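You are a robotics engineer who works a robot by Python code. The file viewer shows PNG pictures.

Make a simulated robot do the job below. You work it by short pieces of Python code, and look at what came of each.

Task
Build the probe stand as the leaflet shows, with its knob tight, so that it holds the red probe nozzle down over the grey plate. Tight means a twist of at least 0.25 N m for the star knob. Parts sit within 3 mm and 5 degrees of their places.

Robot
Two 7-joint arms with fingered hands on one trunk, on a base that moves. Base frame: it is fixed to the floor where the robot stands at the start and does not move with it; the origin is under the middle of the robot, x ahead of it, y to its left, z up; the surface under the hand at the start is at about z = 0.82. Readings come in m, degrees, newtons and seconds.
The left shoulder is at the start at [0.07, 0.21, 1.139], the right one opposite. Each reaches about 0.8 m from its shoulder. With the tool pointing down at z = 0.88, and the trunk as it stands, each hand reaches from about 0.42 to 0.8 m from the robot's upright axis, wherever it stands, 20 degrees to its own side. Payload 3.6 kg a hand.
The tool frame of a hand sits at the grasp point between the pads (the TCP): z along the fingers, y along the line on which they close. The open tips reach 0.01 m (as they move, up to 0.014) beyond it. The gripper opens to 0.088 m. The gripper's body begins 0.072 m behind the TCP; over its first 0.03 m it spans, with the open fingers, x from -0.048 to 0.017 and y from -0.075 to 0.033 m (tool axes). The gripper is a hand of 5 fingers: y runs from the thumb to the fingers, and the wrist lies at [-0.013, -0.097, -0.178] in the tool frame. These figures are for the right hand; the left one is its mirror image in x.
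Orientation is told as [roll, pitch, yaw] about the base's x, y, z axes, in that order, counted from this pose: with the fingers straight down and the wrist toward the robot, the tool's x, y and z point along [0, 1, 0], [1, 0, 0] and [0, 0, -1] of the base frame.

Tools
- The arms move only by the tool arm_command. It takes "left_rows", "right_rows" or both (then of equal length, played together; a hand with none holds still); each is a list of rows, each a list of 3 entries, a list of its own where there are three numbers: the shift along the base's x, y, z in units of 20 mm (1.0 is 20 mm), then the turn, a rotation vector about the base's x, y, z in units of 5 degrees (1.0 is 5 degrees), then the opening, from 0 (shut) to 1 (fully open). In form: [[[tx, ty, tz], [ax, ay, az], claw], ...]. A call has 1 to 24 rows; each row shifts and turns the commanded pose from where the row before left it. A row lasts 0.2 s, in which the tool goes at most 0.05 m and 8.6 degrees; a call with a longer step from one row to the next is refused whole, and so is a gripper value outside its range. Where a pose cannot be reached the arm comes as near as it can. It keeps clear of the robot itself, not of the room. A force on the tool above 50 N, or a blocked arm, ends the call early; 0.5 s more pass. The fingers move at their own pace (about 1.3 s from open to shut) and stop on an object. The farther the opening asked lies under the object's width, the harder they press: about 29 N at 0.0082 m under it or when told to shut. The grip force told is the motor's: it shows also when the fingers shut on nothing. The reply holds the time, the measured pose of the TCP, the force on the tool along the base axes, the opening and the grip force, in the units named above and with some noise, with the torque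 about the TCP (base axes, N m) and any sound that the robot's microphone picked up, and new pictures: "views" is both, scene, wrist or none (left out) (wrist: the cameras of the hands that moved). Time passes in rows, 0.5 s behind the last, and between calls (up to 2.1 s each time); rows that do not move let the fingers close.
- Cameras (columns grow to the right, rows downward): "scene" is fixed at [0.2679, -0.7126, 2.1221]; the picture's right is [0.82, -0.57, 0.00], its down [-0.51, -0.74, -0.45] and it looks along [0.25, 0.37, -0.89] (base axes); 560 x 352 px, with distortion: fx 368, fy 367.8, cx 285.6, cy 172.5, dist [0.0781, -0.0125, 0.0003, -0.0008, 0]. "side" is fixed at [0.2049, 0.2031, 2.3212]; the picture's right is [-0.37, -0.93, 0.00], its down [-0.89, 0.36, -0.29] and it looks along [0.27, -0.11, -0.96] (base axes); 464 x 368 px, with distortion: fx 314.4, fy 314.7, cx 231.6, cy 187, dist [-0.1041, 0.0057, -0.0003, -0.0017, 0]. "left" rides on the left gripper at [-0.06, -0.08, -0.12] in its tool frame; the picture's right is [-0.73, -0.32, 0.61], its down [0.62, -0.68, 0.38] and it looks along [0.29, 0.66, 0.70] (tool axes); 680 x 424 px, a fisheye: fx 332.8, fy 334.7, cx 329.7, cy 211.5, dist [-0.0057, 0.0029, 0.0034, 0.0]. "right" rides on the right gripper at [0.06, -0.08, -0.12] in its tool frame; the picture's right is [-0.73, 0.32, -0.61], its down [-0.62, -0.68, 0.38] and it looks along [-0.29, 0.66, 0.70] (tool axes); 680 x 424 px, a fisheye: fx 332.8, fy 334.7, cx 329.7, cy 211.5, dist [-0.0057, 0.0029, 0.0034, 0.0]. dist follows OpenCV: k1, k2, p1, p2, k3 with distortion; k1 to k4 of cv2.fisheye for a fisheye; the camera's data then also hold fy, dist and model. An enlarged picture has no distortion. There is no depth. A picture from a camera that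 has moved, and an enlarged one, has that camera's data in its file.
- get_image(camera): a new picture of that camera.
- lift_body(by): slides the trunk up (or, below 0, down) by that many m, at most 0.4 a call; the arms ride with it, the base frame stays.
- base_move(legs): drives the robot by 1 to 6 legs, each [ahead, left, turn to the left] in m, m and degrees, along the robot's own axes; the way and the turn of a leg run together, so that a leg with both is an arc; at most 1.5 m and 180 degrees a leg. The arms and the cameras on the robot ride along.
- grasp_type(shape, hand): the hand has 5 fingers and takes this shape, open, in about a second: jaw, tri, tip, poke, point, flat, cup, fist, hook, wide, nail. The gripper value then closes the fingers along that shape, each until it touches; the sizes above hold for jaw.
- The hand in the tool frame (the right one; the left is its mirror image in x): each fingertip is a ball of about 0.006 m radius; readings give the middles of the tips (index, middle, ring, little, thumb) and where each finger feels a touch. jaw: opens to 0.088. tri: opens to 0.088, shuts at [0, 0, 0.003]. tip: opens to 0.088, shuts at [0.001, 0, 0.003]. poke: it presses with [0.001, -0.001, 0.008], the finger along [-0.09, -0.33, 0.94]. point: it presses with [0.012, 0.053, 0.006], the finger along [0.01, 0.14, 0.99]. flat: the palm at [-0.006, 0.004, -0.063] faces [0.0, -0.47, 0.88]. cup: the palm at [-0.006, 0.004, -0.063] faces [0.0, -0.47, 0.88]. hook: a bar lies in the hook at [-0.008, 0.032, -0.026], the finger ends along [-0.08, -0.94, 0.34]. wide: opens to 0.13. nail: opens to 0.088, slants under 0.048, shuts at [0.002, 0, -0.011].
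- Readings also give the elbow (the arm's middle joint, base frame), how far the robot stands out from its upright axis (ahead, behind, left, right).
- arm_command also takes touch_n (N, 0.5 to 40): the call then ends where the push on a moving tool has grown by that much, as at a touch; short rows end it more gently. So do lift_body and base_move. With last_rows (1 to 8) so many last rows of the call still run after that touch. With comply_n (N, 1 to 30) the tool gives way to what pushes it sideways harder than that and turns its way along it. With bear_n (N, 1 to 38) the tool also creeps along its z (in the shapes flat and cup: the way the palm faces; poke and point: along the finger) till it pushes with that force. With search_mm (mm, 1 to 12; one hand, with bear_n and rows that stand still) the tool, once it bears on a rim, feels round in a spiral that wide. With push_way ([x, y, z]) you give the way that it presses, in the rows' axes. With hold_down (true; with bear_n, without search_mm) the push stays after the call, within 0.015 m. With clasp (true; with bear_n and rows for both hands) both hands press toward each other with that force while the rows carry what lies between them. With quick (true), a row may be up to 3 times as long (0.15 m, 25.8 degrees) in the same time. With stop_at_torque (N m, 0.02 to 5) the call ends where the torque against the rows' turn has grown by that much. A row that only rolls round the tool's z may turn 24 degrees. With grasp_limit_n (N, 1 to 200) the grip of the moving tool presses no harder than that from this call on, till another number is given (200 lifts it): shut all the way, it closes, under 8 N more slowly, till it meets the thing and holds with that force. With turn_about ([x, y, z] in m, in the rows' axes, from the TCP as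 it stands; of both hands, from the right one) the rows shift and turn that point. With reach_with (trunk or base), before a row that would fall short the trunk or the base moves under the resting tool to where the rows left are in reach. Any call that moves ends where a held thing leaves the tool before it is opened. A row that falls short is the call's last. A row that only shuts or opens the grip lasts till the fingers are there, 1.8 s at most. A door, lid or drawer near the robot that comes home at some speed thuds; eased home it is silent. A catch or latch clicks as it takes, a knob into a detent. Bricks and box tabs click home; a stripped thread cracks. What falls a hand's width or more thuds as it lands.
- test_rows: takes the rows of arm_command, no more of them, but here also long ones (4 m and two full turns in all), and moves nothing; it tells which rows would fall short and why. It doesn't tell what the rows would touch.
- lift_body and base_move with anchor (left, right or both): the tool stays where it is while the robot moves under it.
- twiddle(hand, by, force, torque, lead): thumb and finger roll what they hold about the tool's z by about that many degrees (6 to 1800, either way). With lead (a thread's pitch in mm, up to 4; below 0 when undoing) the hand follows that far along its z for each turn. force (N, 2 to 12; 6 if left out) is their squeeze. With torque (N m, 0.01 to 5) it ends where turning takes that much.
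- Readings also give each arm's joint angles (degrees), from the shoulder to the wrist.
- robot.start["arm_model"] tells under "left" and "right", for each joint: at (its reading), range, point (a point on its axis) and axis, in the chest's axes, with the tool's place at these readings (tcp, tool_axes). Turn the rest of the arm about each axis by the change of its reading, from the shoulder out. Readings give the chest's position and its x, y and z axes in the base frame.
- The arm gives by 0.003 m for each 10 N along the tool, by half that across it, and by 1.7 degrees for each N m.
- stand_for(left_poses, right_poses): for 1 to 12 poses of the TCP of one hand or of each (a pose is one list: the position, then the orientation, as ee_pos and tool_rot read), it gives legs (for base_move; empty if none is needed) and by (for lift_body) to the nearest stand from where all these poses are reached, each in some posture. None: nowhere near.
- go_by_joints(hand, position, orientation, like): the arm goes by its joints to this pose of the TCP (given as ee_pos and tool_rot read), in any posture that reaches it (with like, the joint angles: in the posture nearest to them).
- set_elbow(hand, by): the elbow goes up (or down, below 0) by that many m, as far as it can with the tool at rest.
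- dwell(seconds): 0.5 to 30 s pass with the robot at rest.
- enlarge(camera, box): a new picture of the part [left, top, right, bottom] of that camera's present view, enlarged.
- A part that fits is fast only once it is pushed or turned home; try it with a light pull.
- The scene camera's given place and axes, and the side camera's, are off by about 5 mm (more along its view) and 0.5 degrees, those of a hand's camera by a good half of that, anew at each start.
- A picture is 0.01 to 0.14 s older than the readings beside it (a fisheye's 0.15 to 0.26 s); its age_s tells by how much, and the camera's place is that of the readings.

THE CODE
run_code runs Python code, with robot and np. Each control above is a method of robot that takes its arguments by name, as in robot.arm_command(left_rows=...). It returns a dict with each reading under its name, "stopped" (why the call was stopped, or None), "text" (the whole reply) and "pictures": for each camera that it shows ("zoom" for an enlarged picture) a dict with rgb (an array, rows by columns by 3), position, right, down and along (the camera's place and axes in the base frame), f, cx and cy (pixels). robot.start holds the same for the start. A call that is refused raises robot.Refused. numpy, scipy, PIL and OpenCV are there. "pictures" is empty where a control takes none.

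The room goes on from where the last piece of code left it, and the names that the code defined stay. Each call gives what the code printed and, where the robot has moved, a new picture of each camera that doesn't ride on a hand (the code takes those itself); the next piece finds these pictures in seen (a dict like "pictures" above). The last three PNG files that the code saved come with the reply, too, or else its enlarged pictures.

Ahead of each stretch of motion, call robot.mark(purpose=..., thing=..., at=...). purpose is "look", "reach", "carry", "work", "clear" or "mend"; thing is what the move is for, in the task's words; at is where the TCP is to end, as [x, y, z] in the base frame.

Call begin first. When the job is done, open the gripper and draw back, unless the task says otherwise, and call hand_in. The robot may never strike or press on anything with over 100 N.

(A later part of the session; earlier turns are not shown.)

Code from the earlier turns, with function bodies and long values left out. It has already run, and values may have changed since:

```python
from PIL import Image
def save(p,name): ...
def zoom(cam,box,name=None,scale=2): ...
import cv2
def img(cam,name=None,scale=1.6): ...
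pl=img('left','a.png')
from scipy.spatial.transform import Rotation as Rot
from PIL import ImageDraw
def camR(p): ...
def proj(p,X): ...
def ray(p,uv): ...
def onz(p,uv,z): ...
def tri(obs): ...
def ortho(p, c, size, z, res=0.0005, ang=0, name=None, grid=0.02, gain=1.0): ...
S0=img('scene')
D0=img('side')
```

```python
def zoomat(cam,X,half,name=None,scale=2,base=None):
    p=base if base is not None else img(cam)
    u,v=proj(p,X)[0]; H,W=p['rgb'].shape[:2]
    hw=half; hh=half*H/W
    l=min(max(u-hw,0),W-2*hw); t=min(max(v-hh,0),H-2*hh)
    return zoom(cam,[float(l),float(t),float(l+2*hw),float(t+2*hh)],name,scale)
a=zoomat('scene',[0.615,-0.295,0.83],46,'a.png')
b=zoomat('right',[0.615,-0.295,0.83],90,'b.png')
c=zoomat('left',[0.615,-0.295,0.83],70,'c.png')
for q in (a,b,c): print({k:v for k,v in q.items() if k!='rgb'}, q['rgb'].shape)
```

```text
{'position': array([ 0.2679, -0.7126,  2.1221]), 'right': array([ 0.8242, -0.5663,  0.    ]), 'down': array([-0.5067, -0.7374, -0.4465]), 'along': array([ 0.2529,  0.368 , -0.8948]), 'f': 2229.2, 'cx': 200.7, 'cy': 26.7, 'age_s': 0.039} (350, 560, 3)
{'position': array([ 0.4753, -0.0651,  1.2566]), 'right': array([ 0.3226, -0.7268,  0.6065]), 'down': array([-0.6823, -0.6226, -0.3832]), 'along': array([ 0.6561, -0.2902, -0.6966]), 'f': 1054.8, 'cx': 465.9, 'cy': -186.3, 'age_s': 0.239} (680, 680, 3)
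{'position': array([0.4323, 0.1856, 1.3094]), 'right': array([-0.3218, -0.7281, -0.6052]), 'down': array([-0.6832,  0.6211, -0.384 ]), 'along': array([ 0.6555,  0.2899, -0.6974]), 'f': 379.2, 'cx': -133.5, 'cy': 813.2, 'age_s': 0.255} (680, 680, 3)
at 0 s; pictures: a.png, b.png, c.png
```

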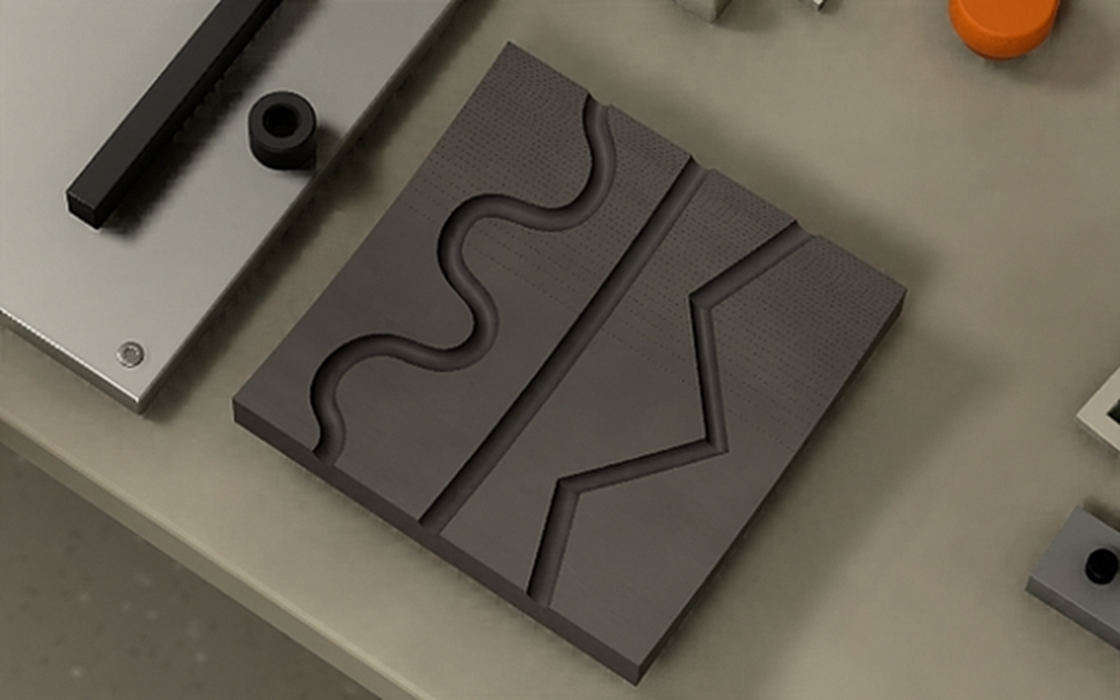

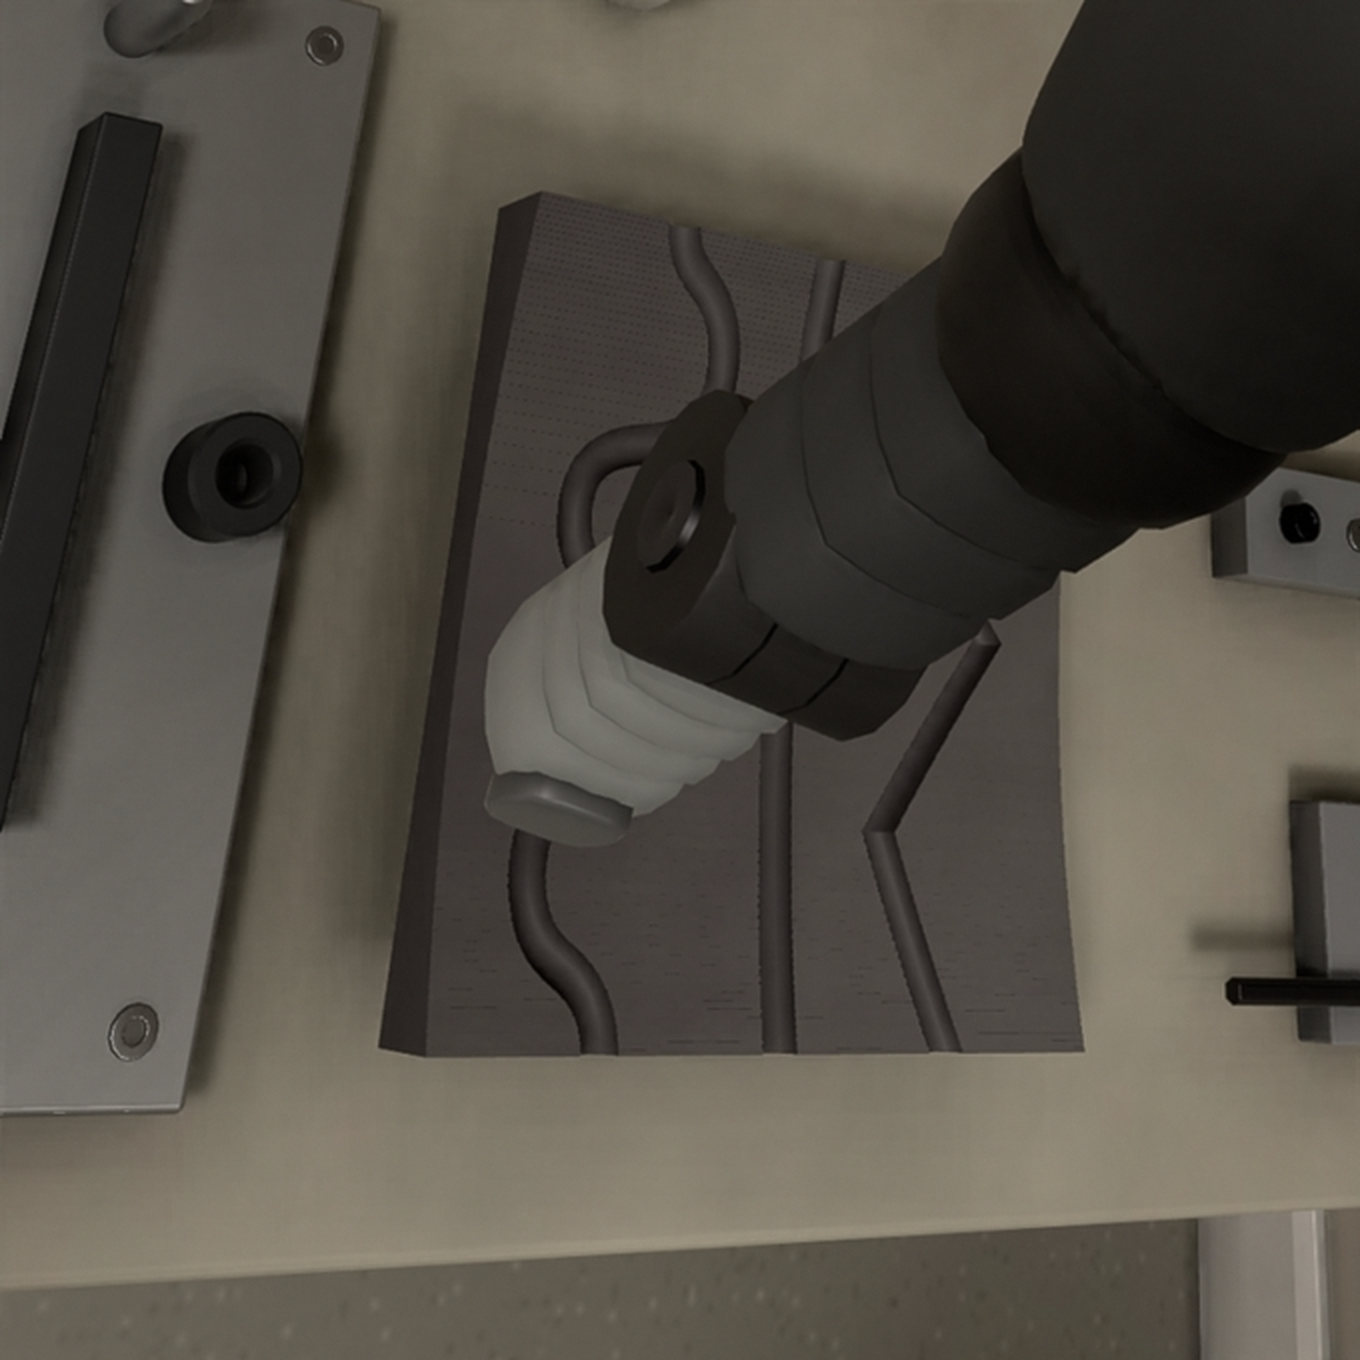

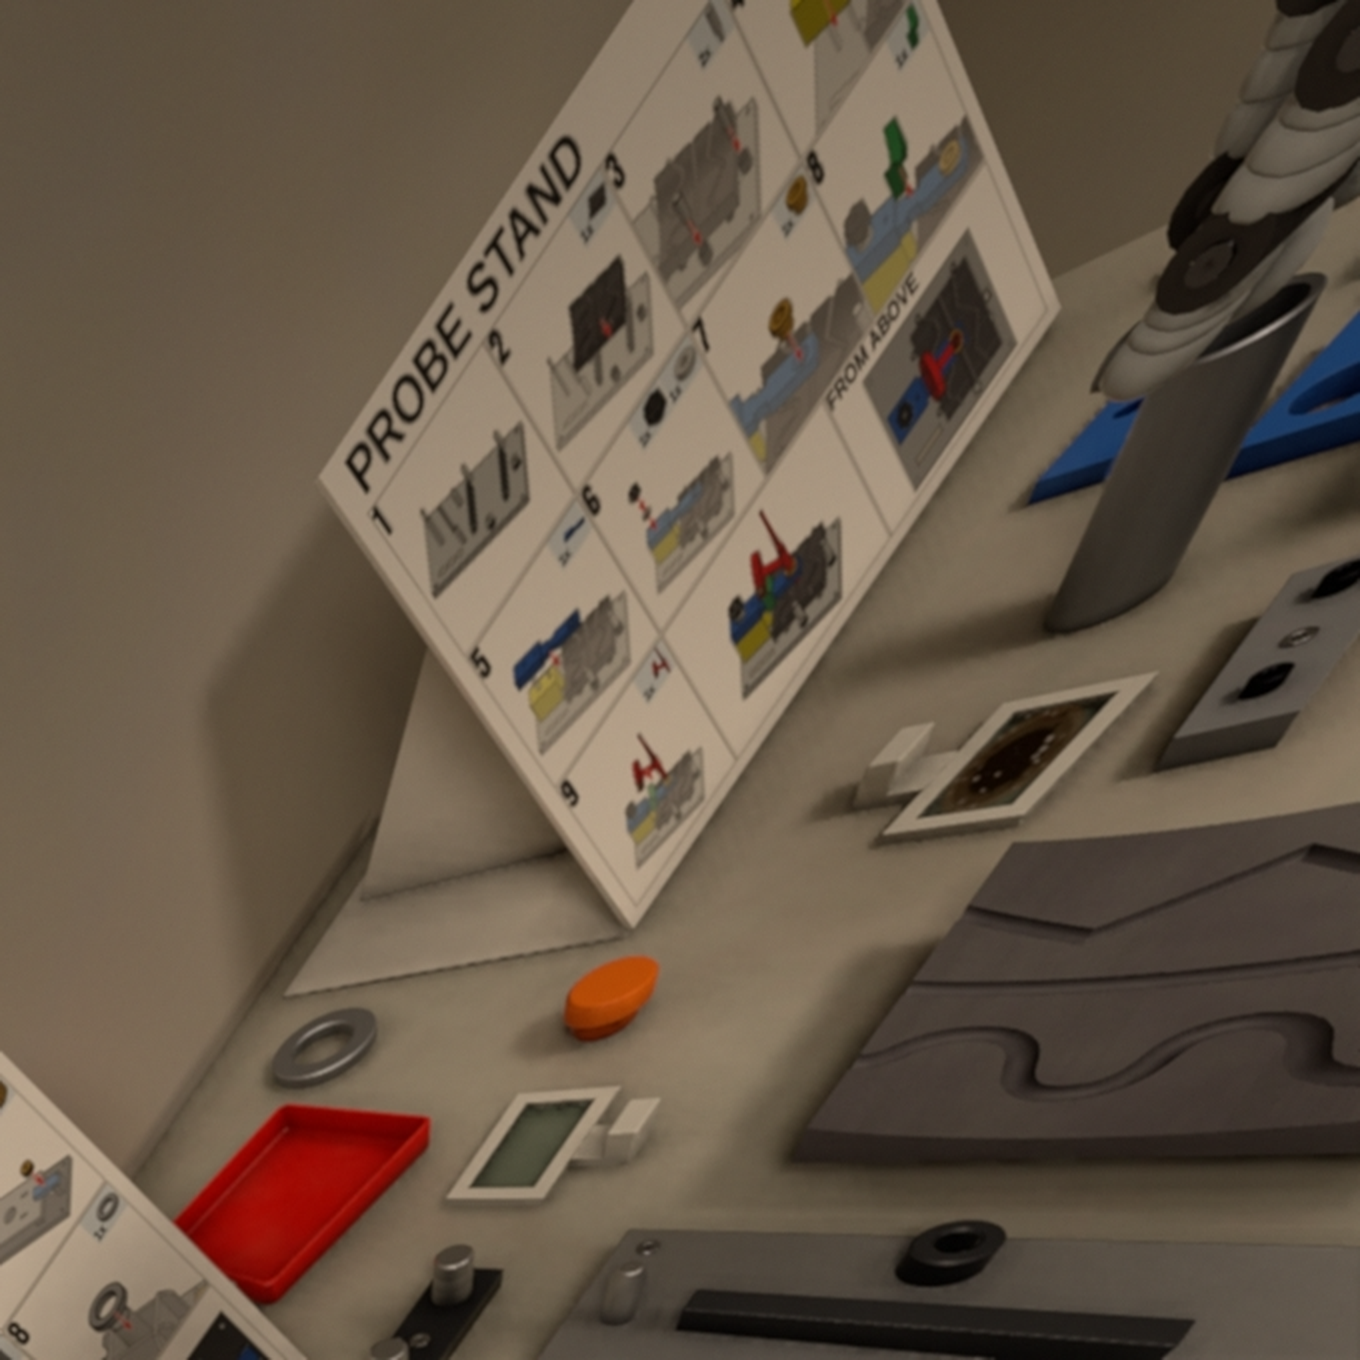

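```python
Zplate_s=a; Zplate_r=b
Zb_r=zoom('right',[0,180,260,424],'a.png')
Zb_l=zoom('left',[520,60,680,310],'b.png')
Zb_d=zoomat('side',[0.53,-0.06,0.83],48,'c.png',scale=3)
for q in (Zb_r,Zb_l,Zb_d): print({k:v for k,v in q.items() if k in ('f','cx','cy')}, q['rgb'].shape)
```

```text
{'f': 296.9, 'cx': 636.6, 'cy': 43.1} (680, 680, 3)
{'f': 255.6, 'cx': 131.7, 'cy': 548.0} (680, 680, 3)
{'f': 1507.3, 'cx': 110.8, 'cy': 131.8} (374, 464, 3)
at 0 s; pictures: a.png, b.png, c.png
```

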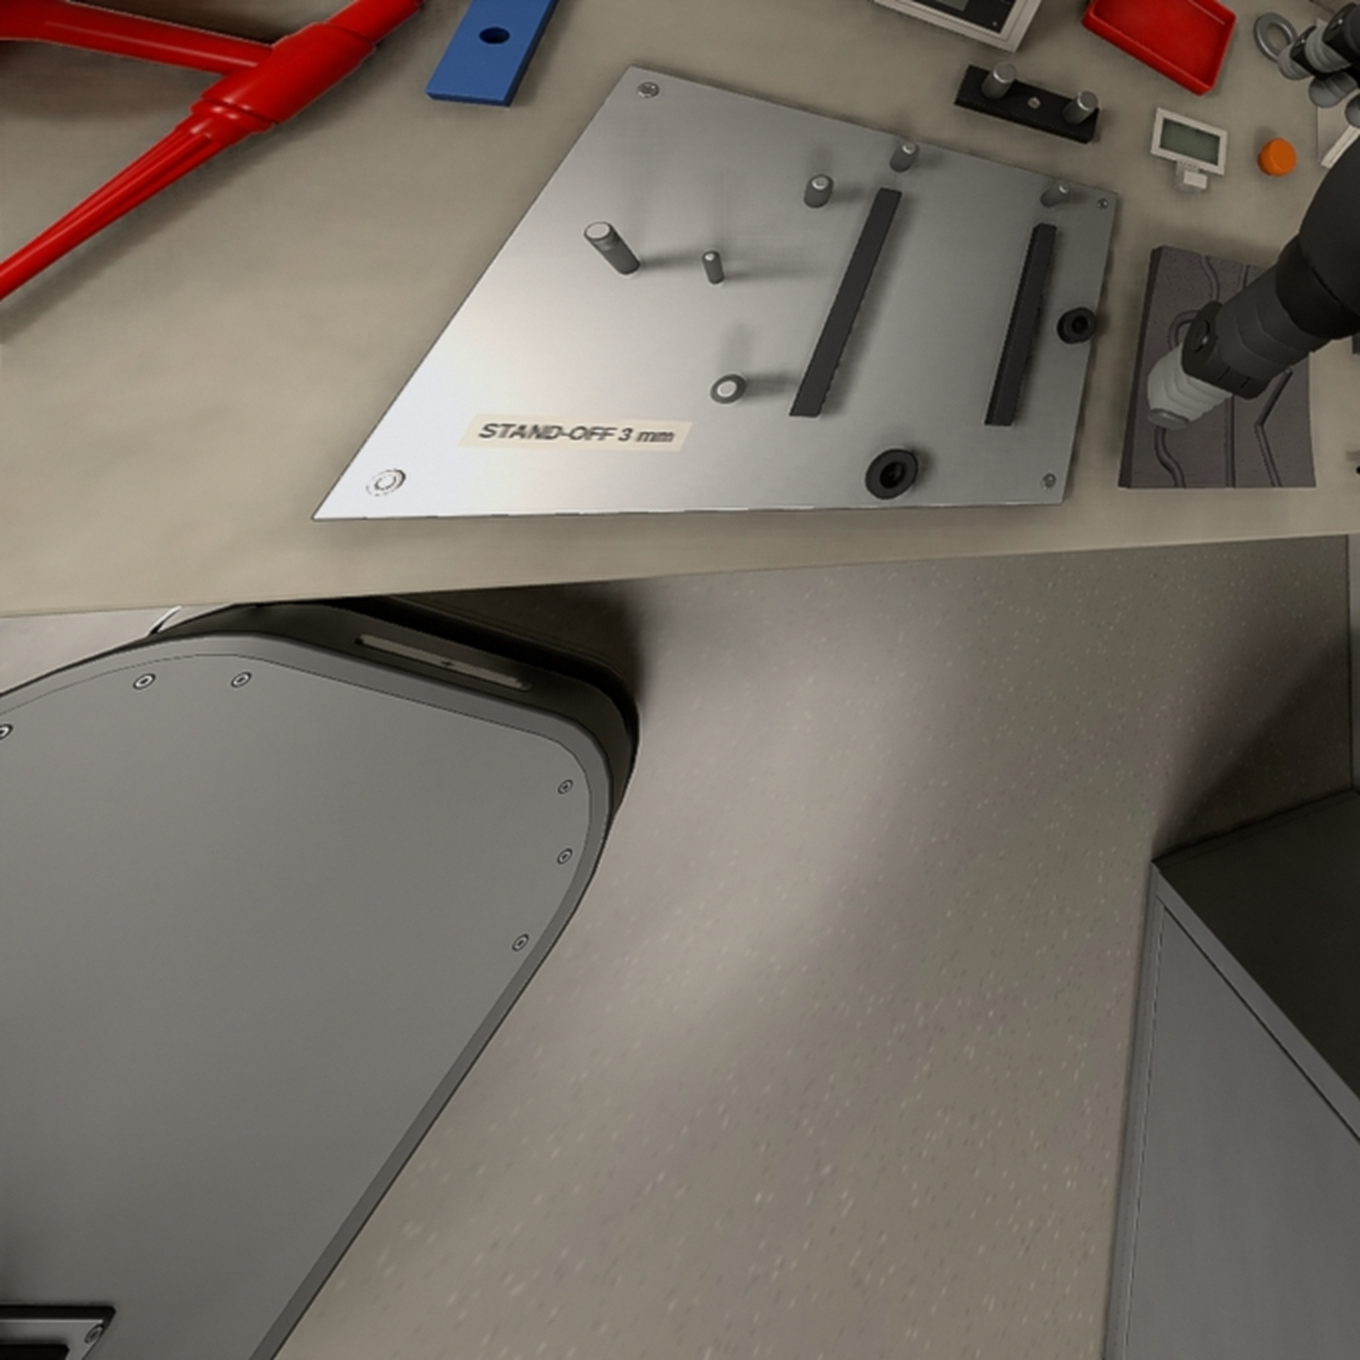

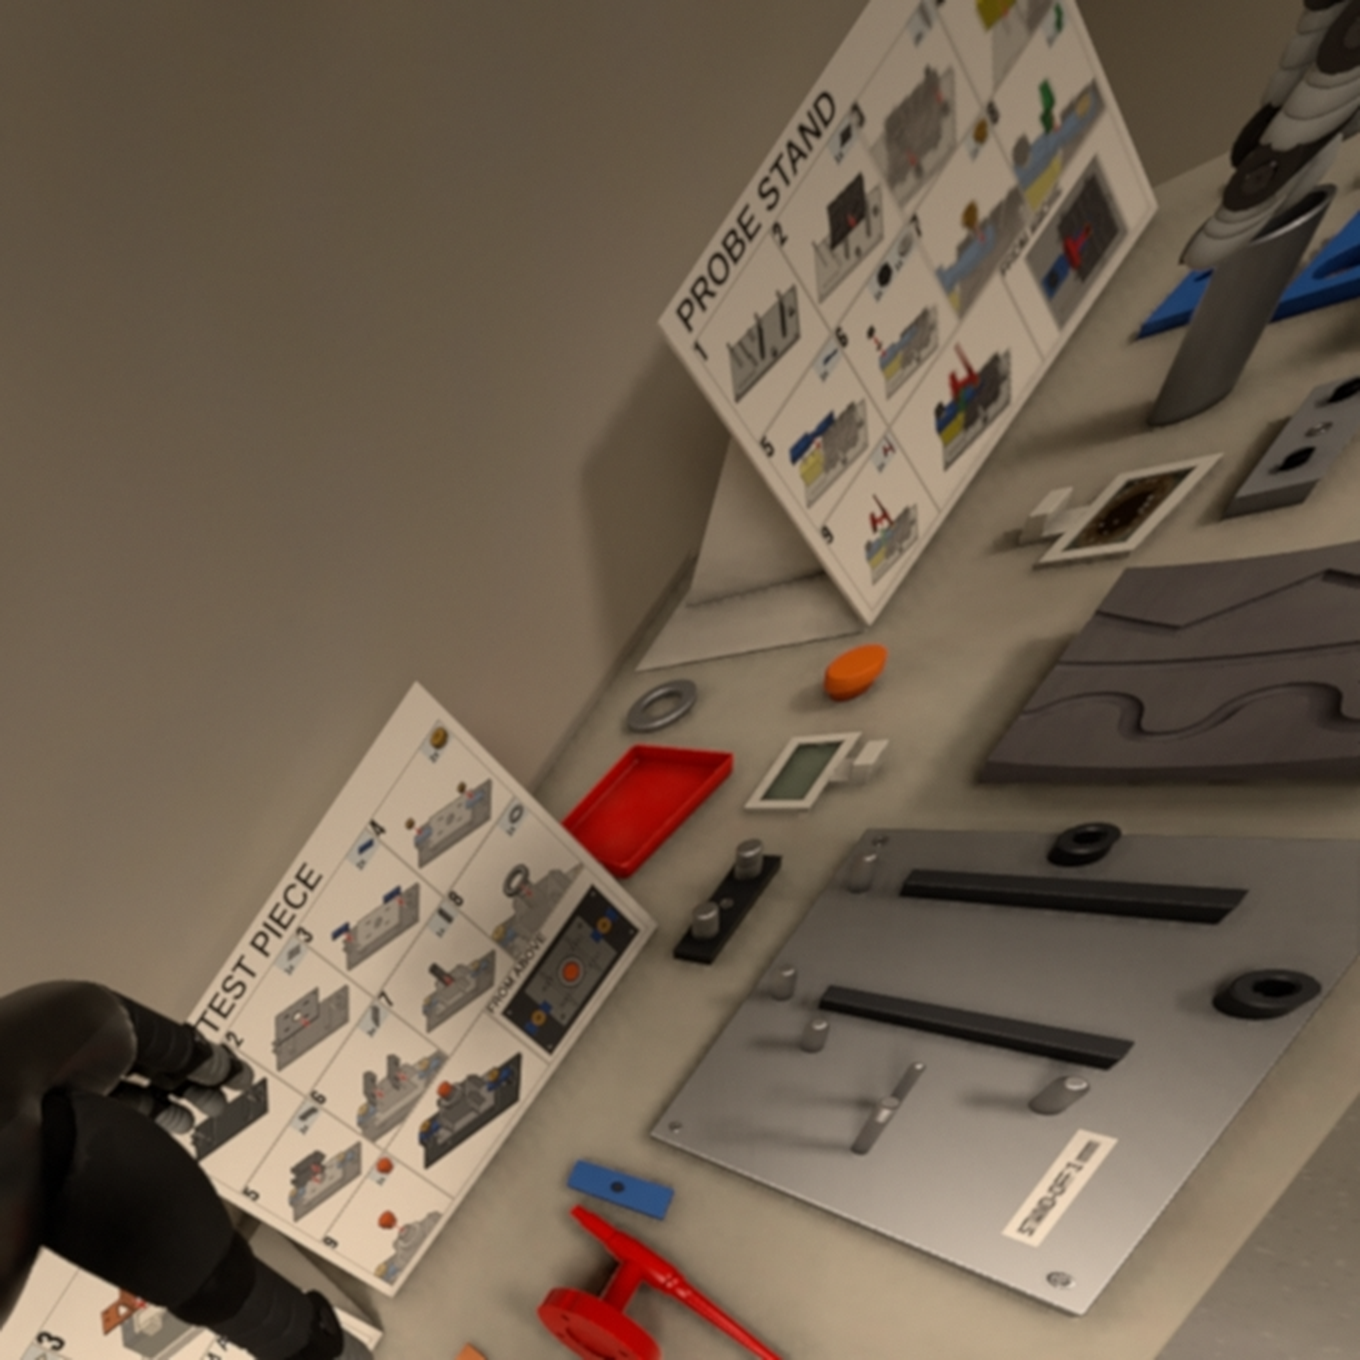

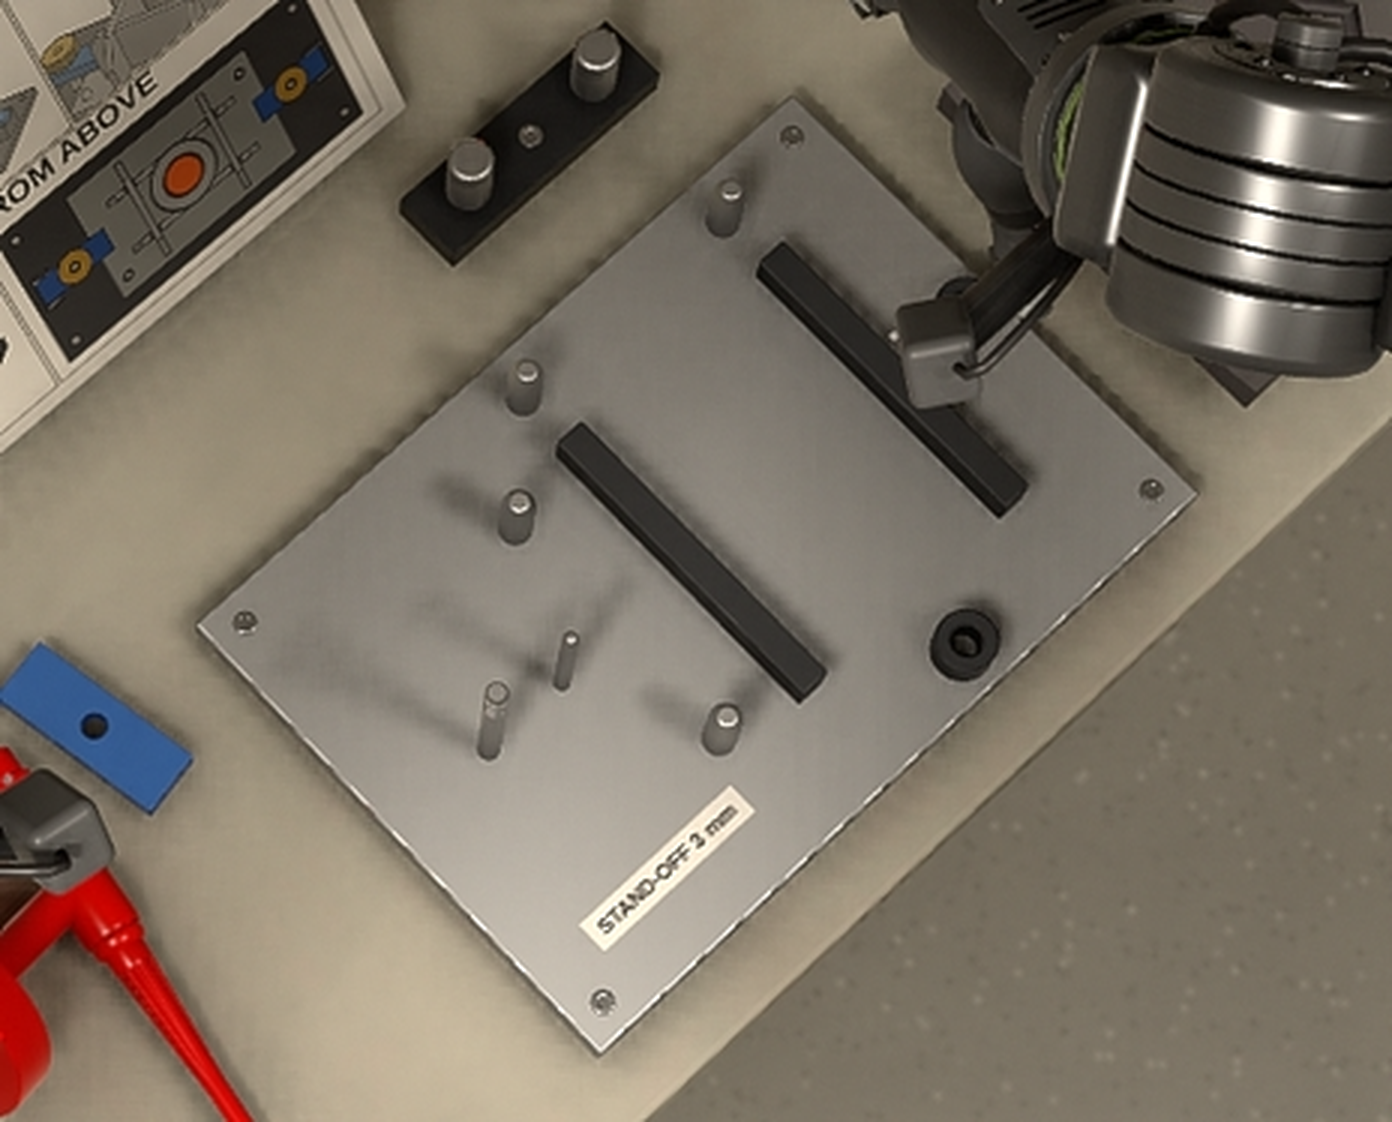

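```python
CAL={c:np.zeros(6) for c in ('scene','side','left','right')}
def corr(p,cal=None):
    c=(CAL if cal is None else cal)[p['cam']]; R0=p['R0']   # rows: real camera axes (nominal)
    Q=R0.T@Rot.from_rotvec(c[:3]).as_matrix()@R0
    q=dict(p); q['position']=p['position']+c[3:]@R0
    for k in ('right','down','along'): q[k]=Q@p[k]
    return q
TH=np.radians(20.0)
def view(cam,X,size,name=None,px=900,up=None,gain=1.0,gamma=1.0,ticks=True):
    base=img(cam); base['cam']=cam; base['R0']=camR(base)
    X=np.array(X,float); bc=corr(base)
    d=X-bc['position']; dist=np.linalg.norm(d); d/=dist
    Q=base['R0'].T@Rot.from_rotvec(CAL[cam][:3]).as_matrix()@base['R0']; d=Q.T@d
    upv=np.array([np.cos(TH),np.sin(TH),0]) if up is None else np.array(up,float)
    rt=np.cross(d,upv); rt/=np.linalg.norm(rt); dn=np.cross(d,rt)
    v=dict(position=base['position'],right=rt,down=dn,along=d,f=px*dist/size,cx=px/2,cy=px/2,cam=cam,R0=base['R0'])
    cs=np.array([v['position']+ray(v,(a,b)) for a in (0,px/2,px) for b in (0,px/2,px)])
    uv=proj(base,cs); H,W=base['rgb'].shape[:2]
    box=[max(0,uv[:,0].min()),max(0,uv[:,1].min()),min(W,uv[:,0].max()),min(H,uv[:,1].max())]
    for i,L in ((0,W),(1,H)):
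        if box[i+2]-box[i]<16:
            m=min(max((box[i]+box[i+2])/2,8),L-8); box[i]=m-8; box[i+2]=m+8
    z=robot.enlarge(camera=cam,box=[float(b) for b in box])['pictures']['zoom']
    Kv=np.array([[v['f'],0,v['cx']],[0,v['f'],v['cy']],[0,0,1]]); Kz=np.array([[z['f'],0,z['cx']],[0,z['f'],z['cy']],[0,0,1]])
    Hm=Kz@camR(z)@camR(v).T@np.linalg.inv(Kv)
    o=cv2.warpPerspective(z['rgb'],Hm,(px,px),flags=cv2.INTER_CUBIC|cv2.WARP_INVERSE_MAP)
    v['rgb']=np.clip(255*((o/255.)**gamma)*gain,0,255).astype(np.uint8); v['zf']=z['f']
    if name: show(v,name,ticks=ticks)
    return v
def draw(v,pts=None,lines=None,ticks=True):
    im=Image.fromarray(v['rgb']); d=ImageDraw.Draw(im,'RGBA'); W,H=im.size
    if ticks:
        for t in range(100,W,100):
            d.line([(t,0),(t,8)],fill=(0,255,255,255)); d.text((t+2,8),str(t),fill=(0,255,255,255))
        for t in range(100,H,100):
            d.line([(0,t),(8,t)],fill=(0,255,255,255)); d.text((10,t-5),str(t),fill=(0,255,255,255))
    vc=corr(v)
    if pts is not None:
        for u,w in proj(vc,pts): d.line([(u-4,w),(u+4,w)],fill=(0,255,0,255)); d.line([(u,w-4),(u,w+4)],fill=(0,255,0,255))
    if lines is not None:
        for L in lines: d.line([tuple(x) for x in proj(vc,L)],fill=(0,255,0,200))
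    return im
def show(v,name,pts=None,lines=None,ticks=True): draw(v,pts,lines,ticks).save(name)
Vr=view('right',[0.55,-0.06,0.83],0.42,'a.png',px=1200,gamma=0.8)
Vl=view('left',[0.55,-0.06,0.83],0.42,'b.png',px=1200,gamma=0.8)
Vs=view('scene',[0.55,-0.06,0.83],0.42,'c.png',px=1200,gamma=0.8)
Vd=view('side',[0.55,-0.06,0.83],0.42,None,px=1200,gamma=0.8)
print(Vr['zf'],Vl['zf'],Vs['zf'])
```

```text
253.2 158.5 866.6
at 0 s; pictures: a.png, b.png, c.png
```

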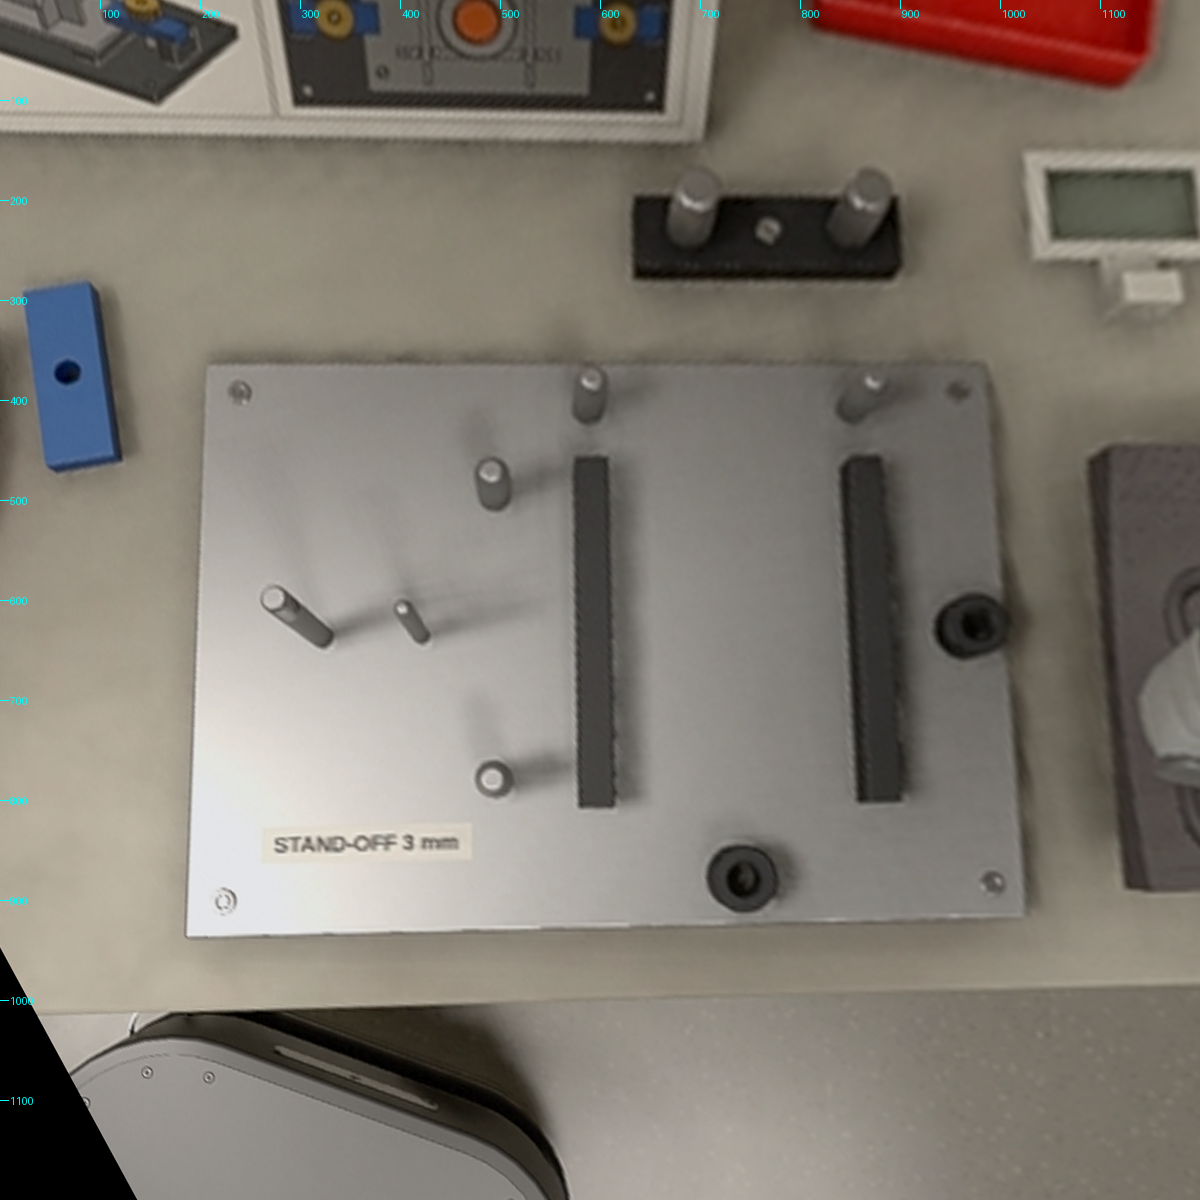

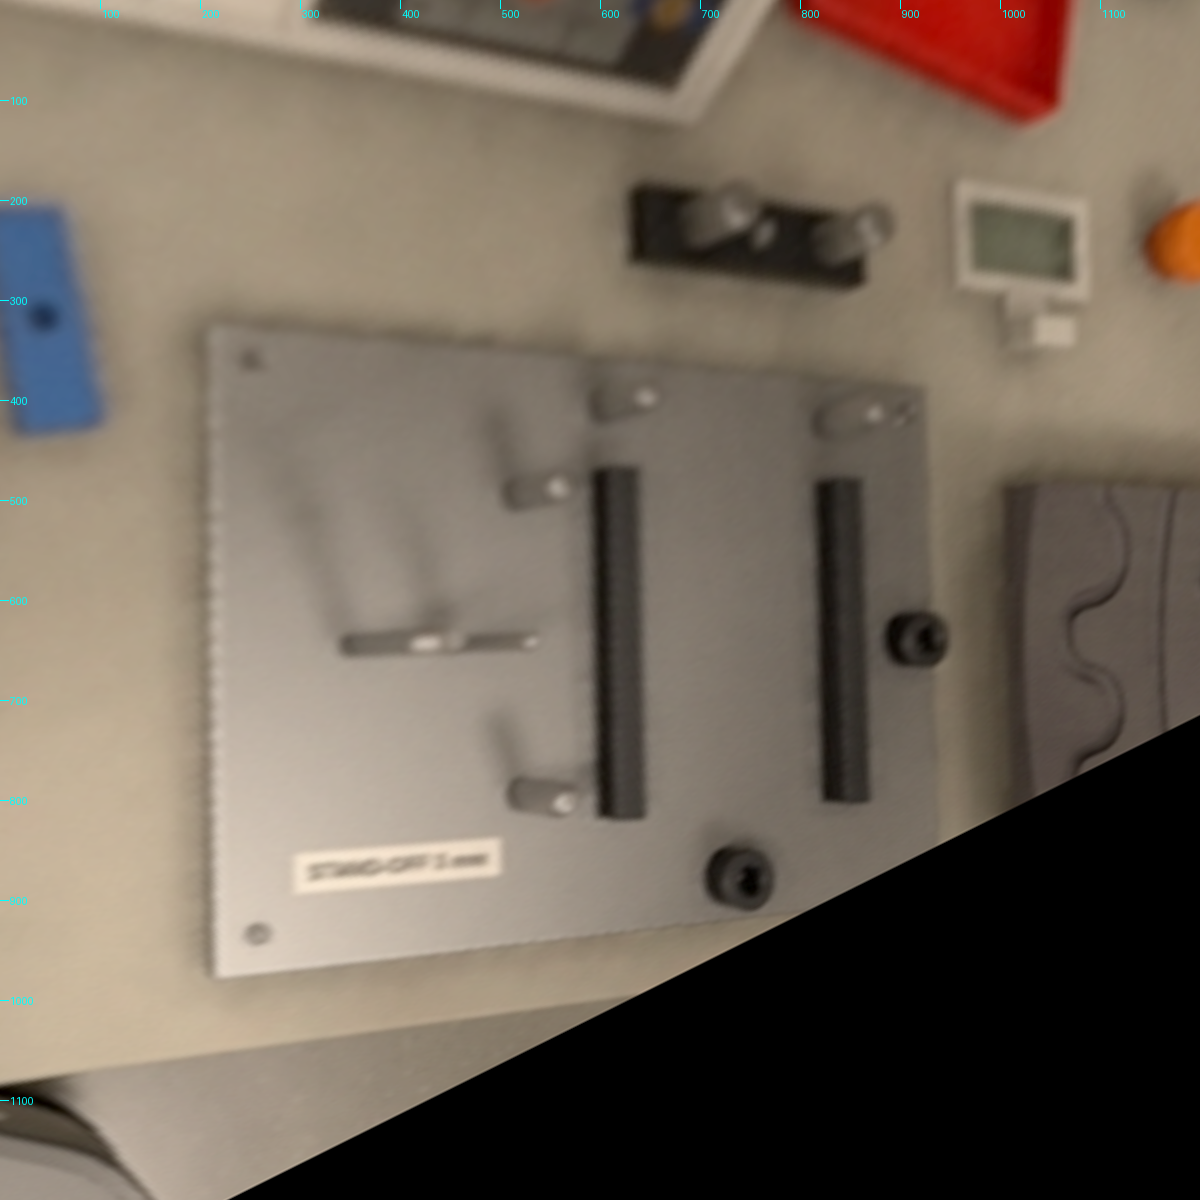

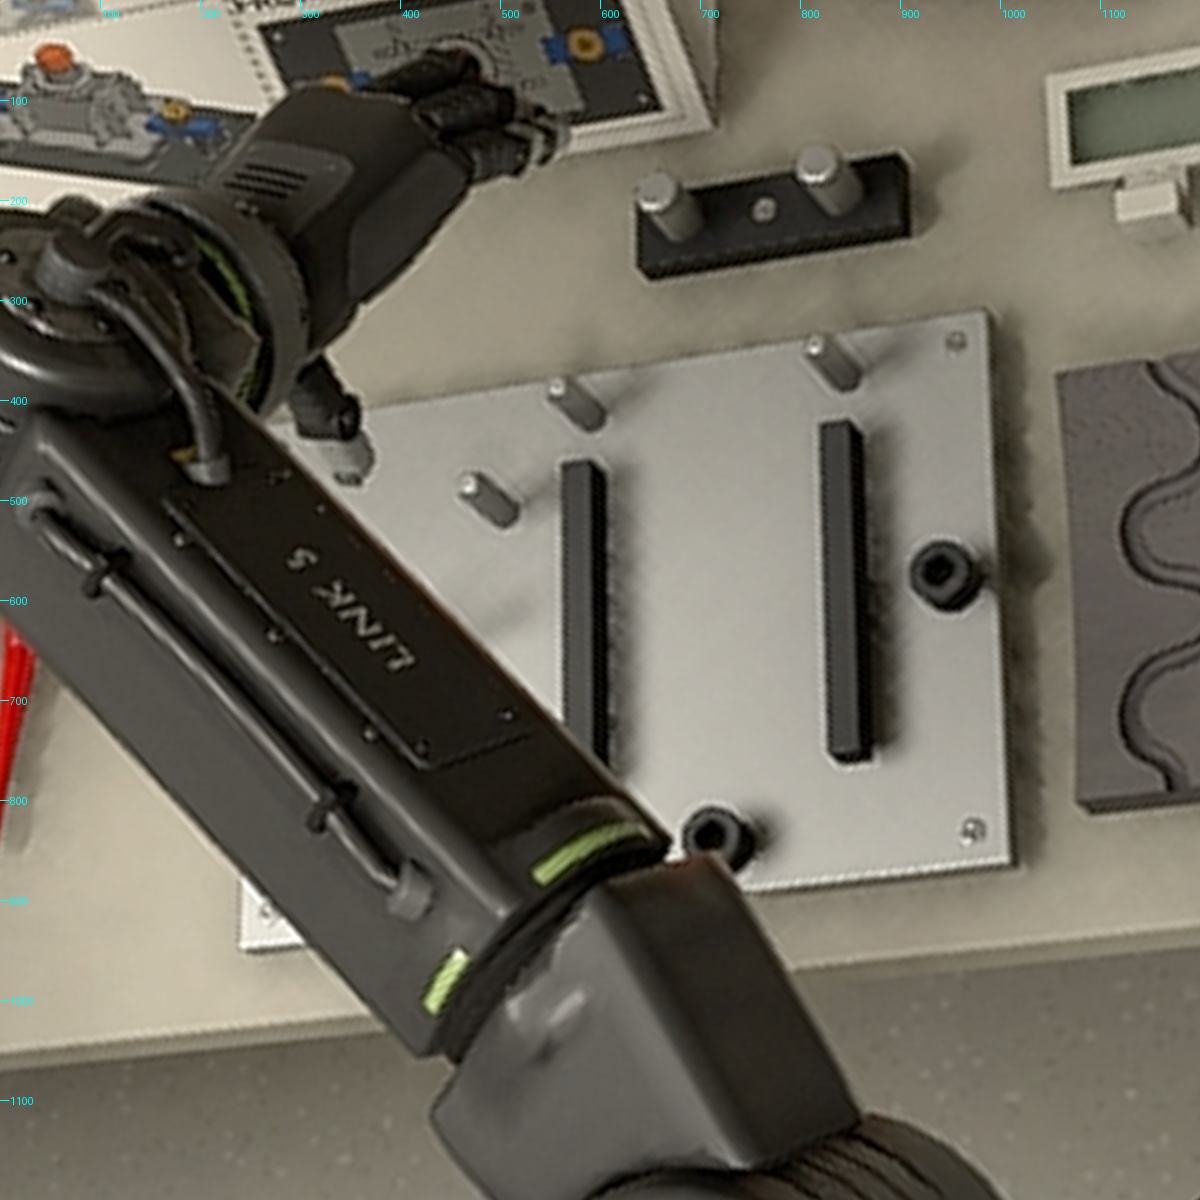

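```python
import time
def view(cam,X,size,name=None,px=900,up=None,gain=1.0,gamma=0.85,ticks=True,n=None,pts=None,lines=None):
    base=img(cam); base['cam']=cam; base['R0']=camR(base)
    X=np.array(X,float); bc=corr(base)
    d=X-bc['position']; dist=np.linalg.norm(d); d/=dist
    Q=base['R0'].T@Rot.from_rotvec(CAL[cam][:3]).as_matrix()@base['R0']; d=Q.T@d
    upv=np.array([np.cos(TH),np.sin(TH),0]) if up is None else np.array(up,float)
    rt=np.cross(d,upv); rt/=np.linalg.norm(rt); dn=np.cross(d,rt)
    v=dict(position=base['position'],right=rt,down=dn,along=d,f=px*dist/size,cx=px/2,cy=px/2,cam=cam,R0=base['R0'])
    H,W=base['rgb'].shape[:2]
    if n is None: n=int(np.clip(np.ceil(size/dist*base['f']/(80 if cam in('left','right') else 60)),1,4))
    out=np.zeros((px,px,3),np.uint8); e=np.linspace(0,px,n+1).astype(int)
    Kv=np.array([[v['f'],0,v['cx']],[0,v['f'],v['cy']],[0,0,1]])
    for i in range(n):
      for j in range(n):
        cs=np.array([v['position']+ray(v,(a,b)) for a in np.linspace(e[i]-3,e[i+1]+3,3) for b in np.linspace(e[j]-3,e[j+1]+3,3)])
        uv=proj(base,cs)
        box=[max(0,uv[:,0].min()),max(0,uv[:,1].min()),min(W,uv[:,0].max()),min(H,uv[:,1].max())]
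        if box[2]<=box[0] or box[3]<=box[1]: continue
        for k,L in ((0,W),(1,H)):
            if box[k+2]-box[k]<16:
                m=min(max((box[k]+box[k+2])/2,8),L-8); box[k]=m-8; box[k+2]=m+8
        try: z=robot.enlarge(camera=cam,box=[float(b) for b in box])['pictures']['zoom']
        except robot.Refused as ex: print('refused',ex); continue
        Kz=np.array([[z['f'],0,z['cx']],[0,z['f'],z['cy']],[0,0,1]])
        Hm=Kz@camR(z)@camR(v).T@np.linalg.inv(Kv)
        o=cv2.warpPerspective(z['rgb'],Hm,(px,px),flags=cv2.INTER_CUBIC|cv2.WARP_INVERSE_MAP)
        out[e[j]:e[j+1],e[i]:e[i+1]]=o[e[j]:e[j+1],e[i]:e[i+1]]
    v['rgb']=np.clip(255*((out/255.)**gamma)*gain,0,255).astype(np.uint8)
    if name: show(v,name,pts=pts,lines=lines,ticks=ticks)
    return v
t=time.time()
Vr=view('right',[0.55,-0.06,0.83],0.36,'a.png',px=1200)
Vl=view('left',[0.55,-0.06,0.83],0.36,'b.png',px=1200)
Vd=view('side',[0.55,-0.06,0.83],0.36,'c.png',px=1200)
print(time.time()-t)
```

```text
70.84733366966248
at 0 s; pictures: a.png, b.png, c.png
```

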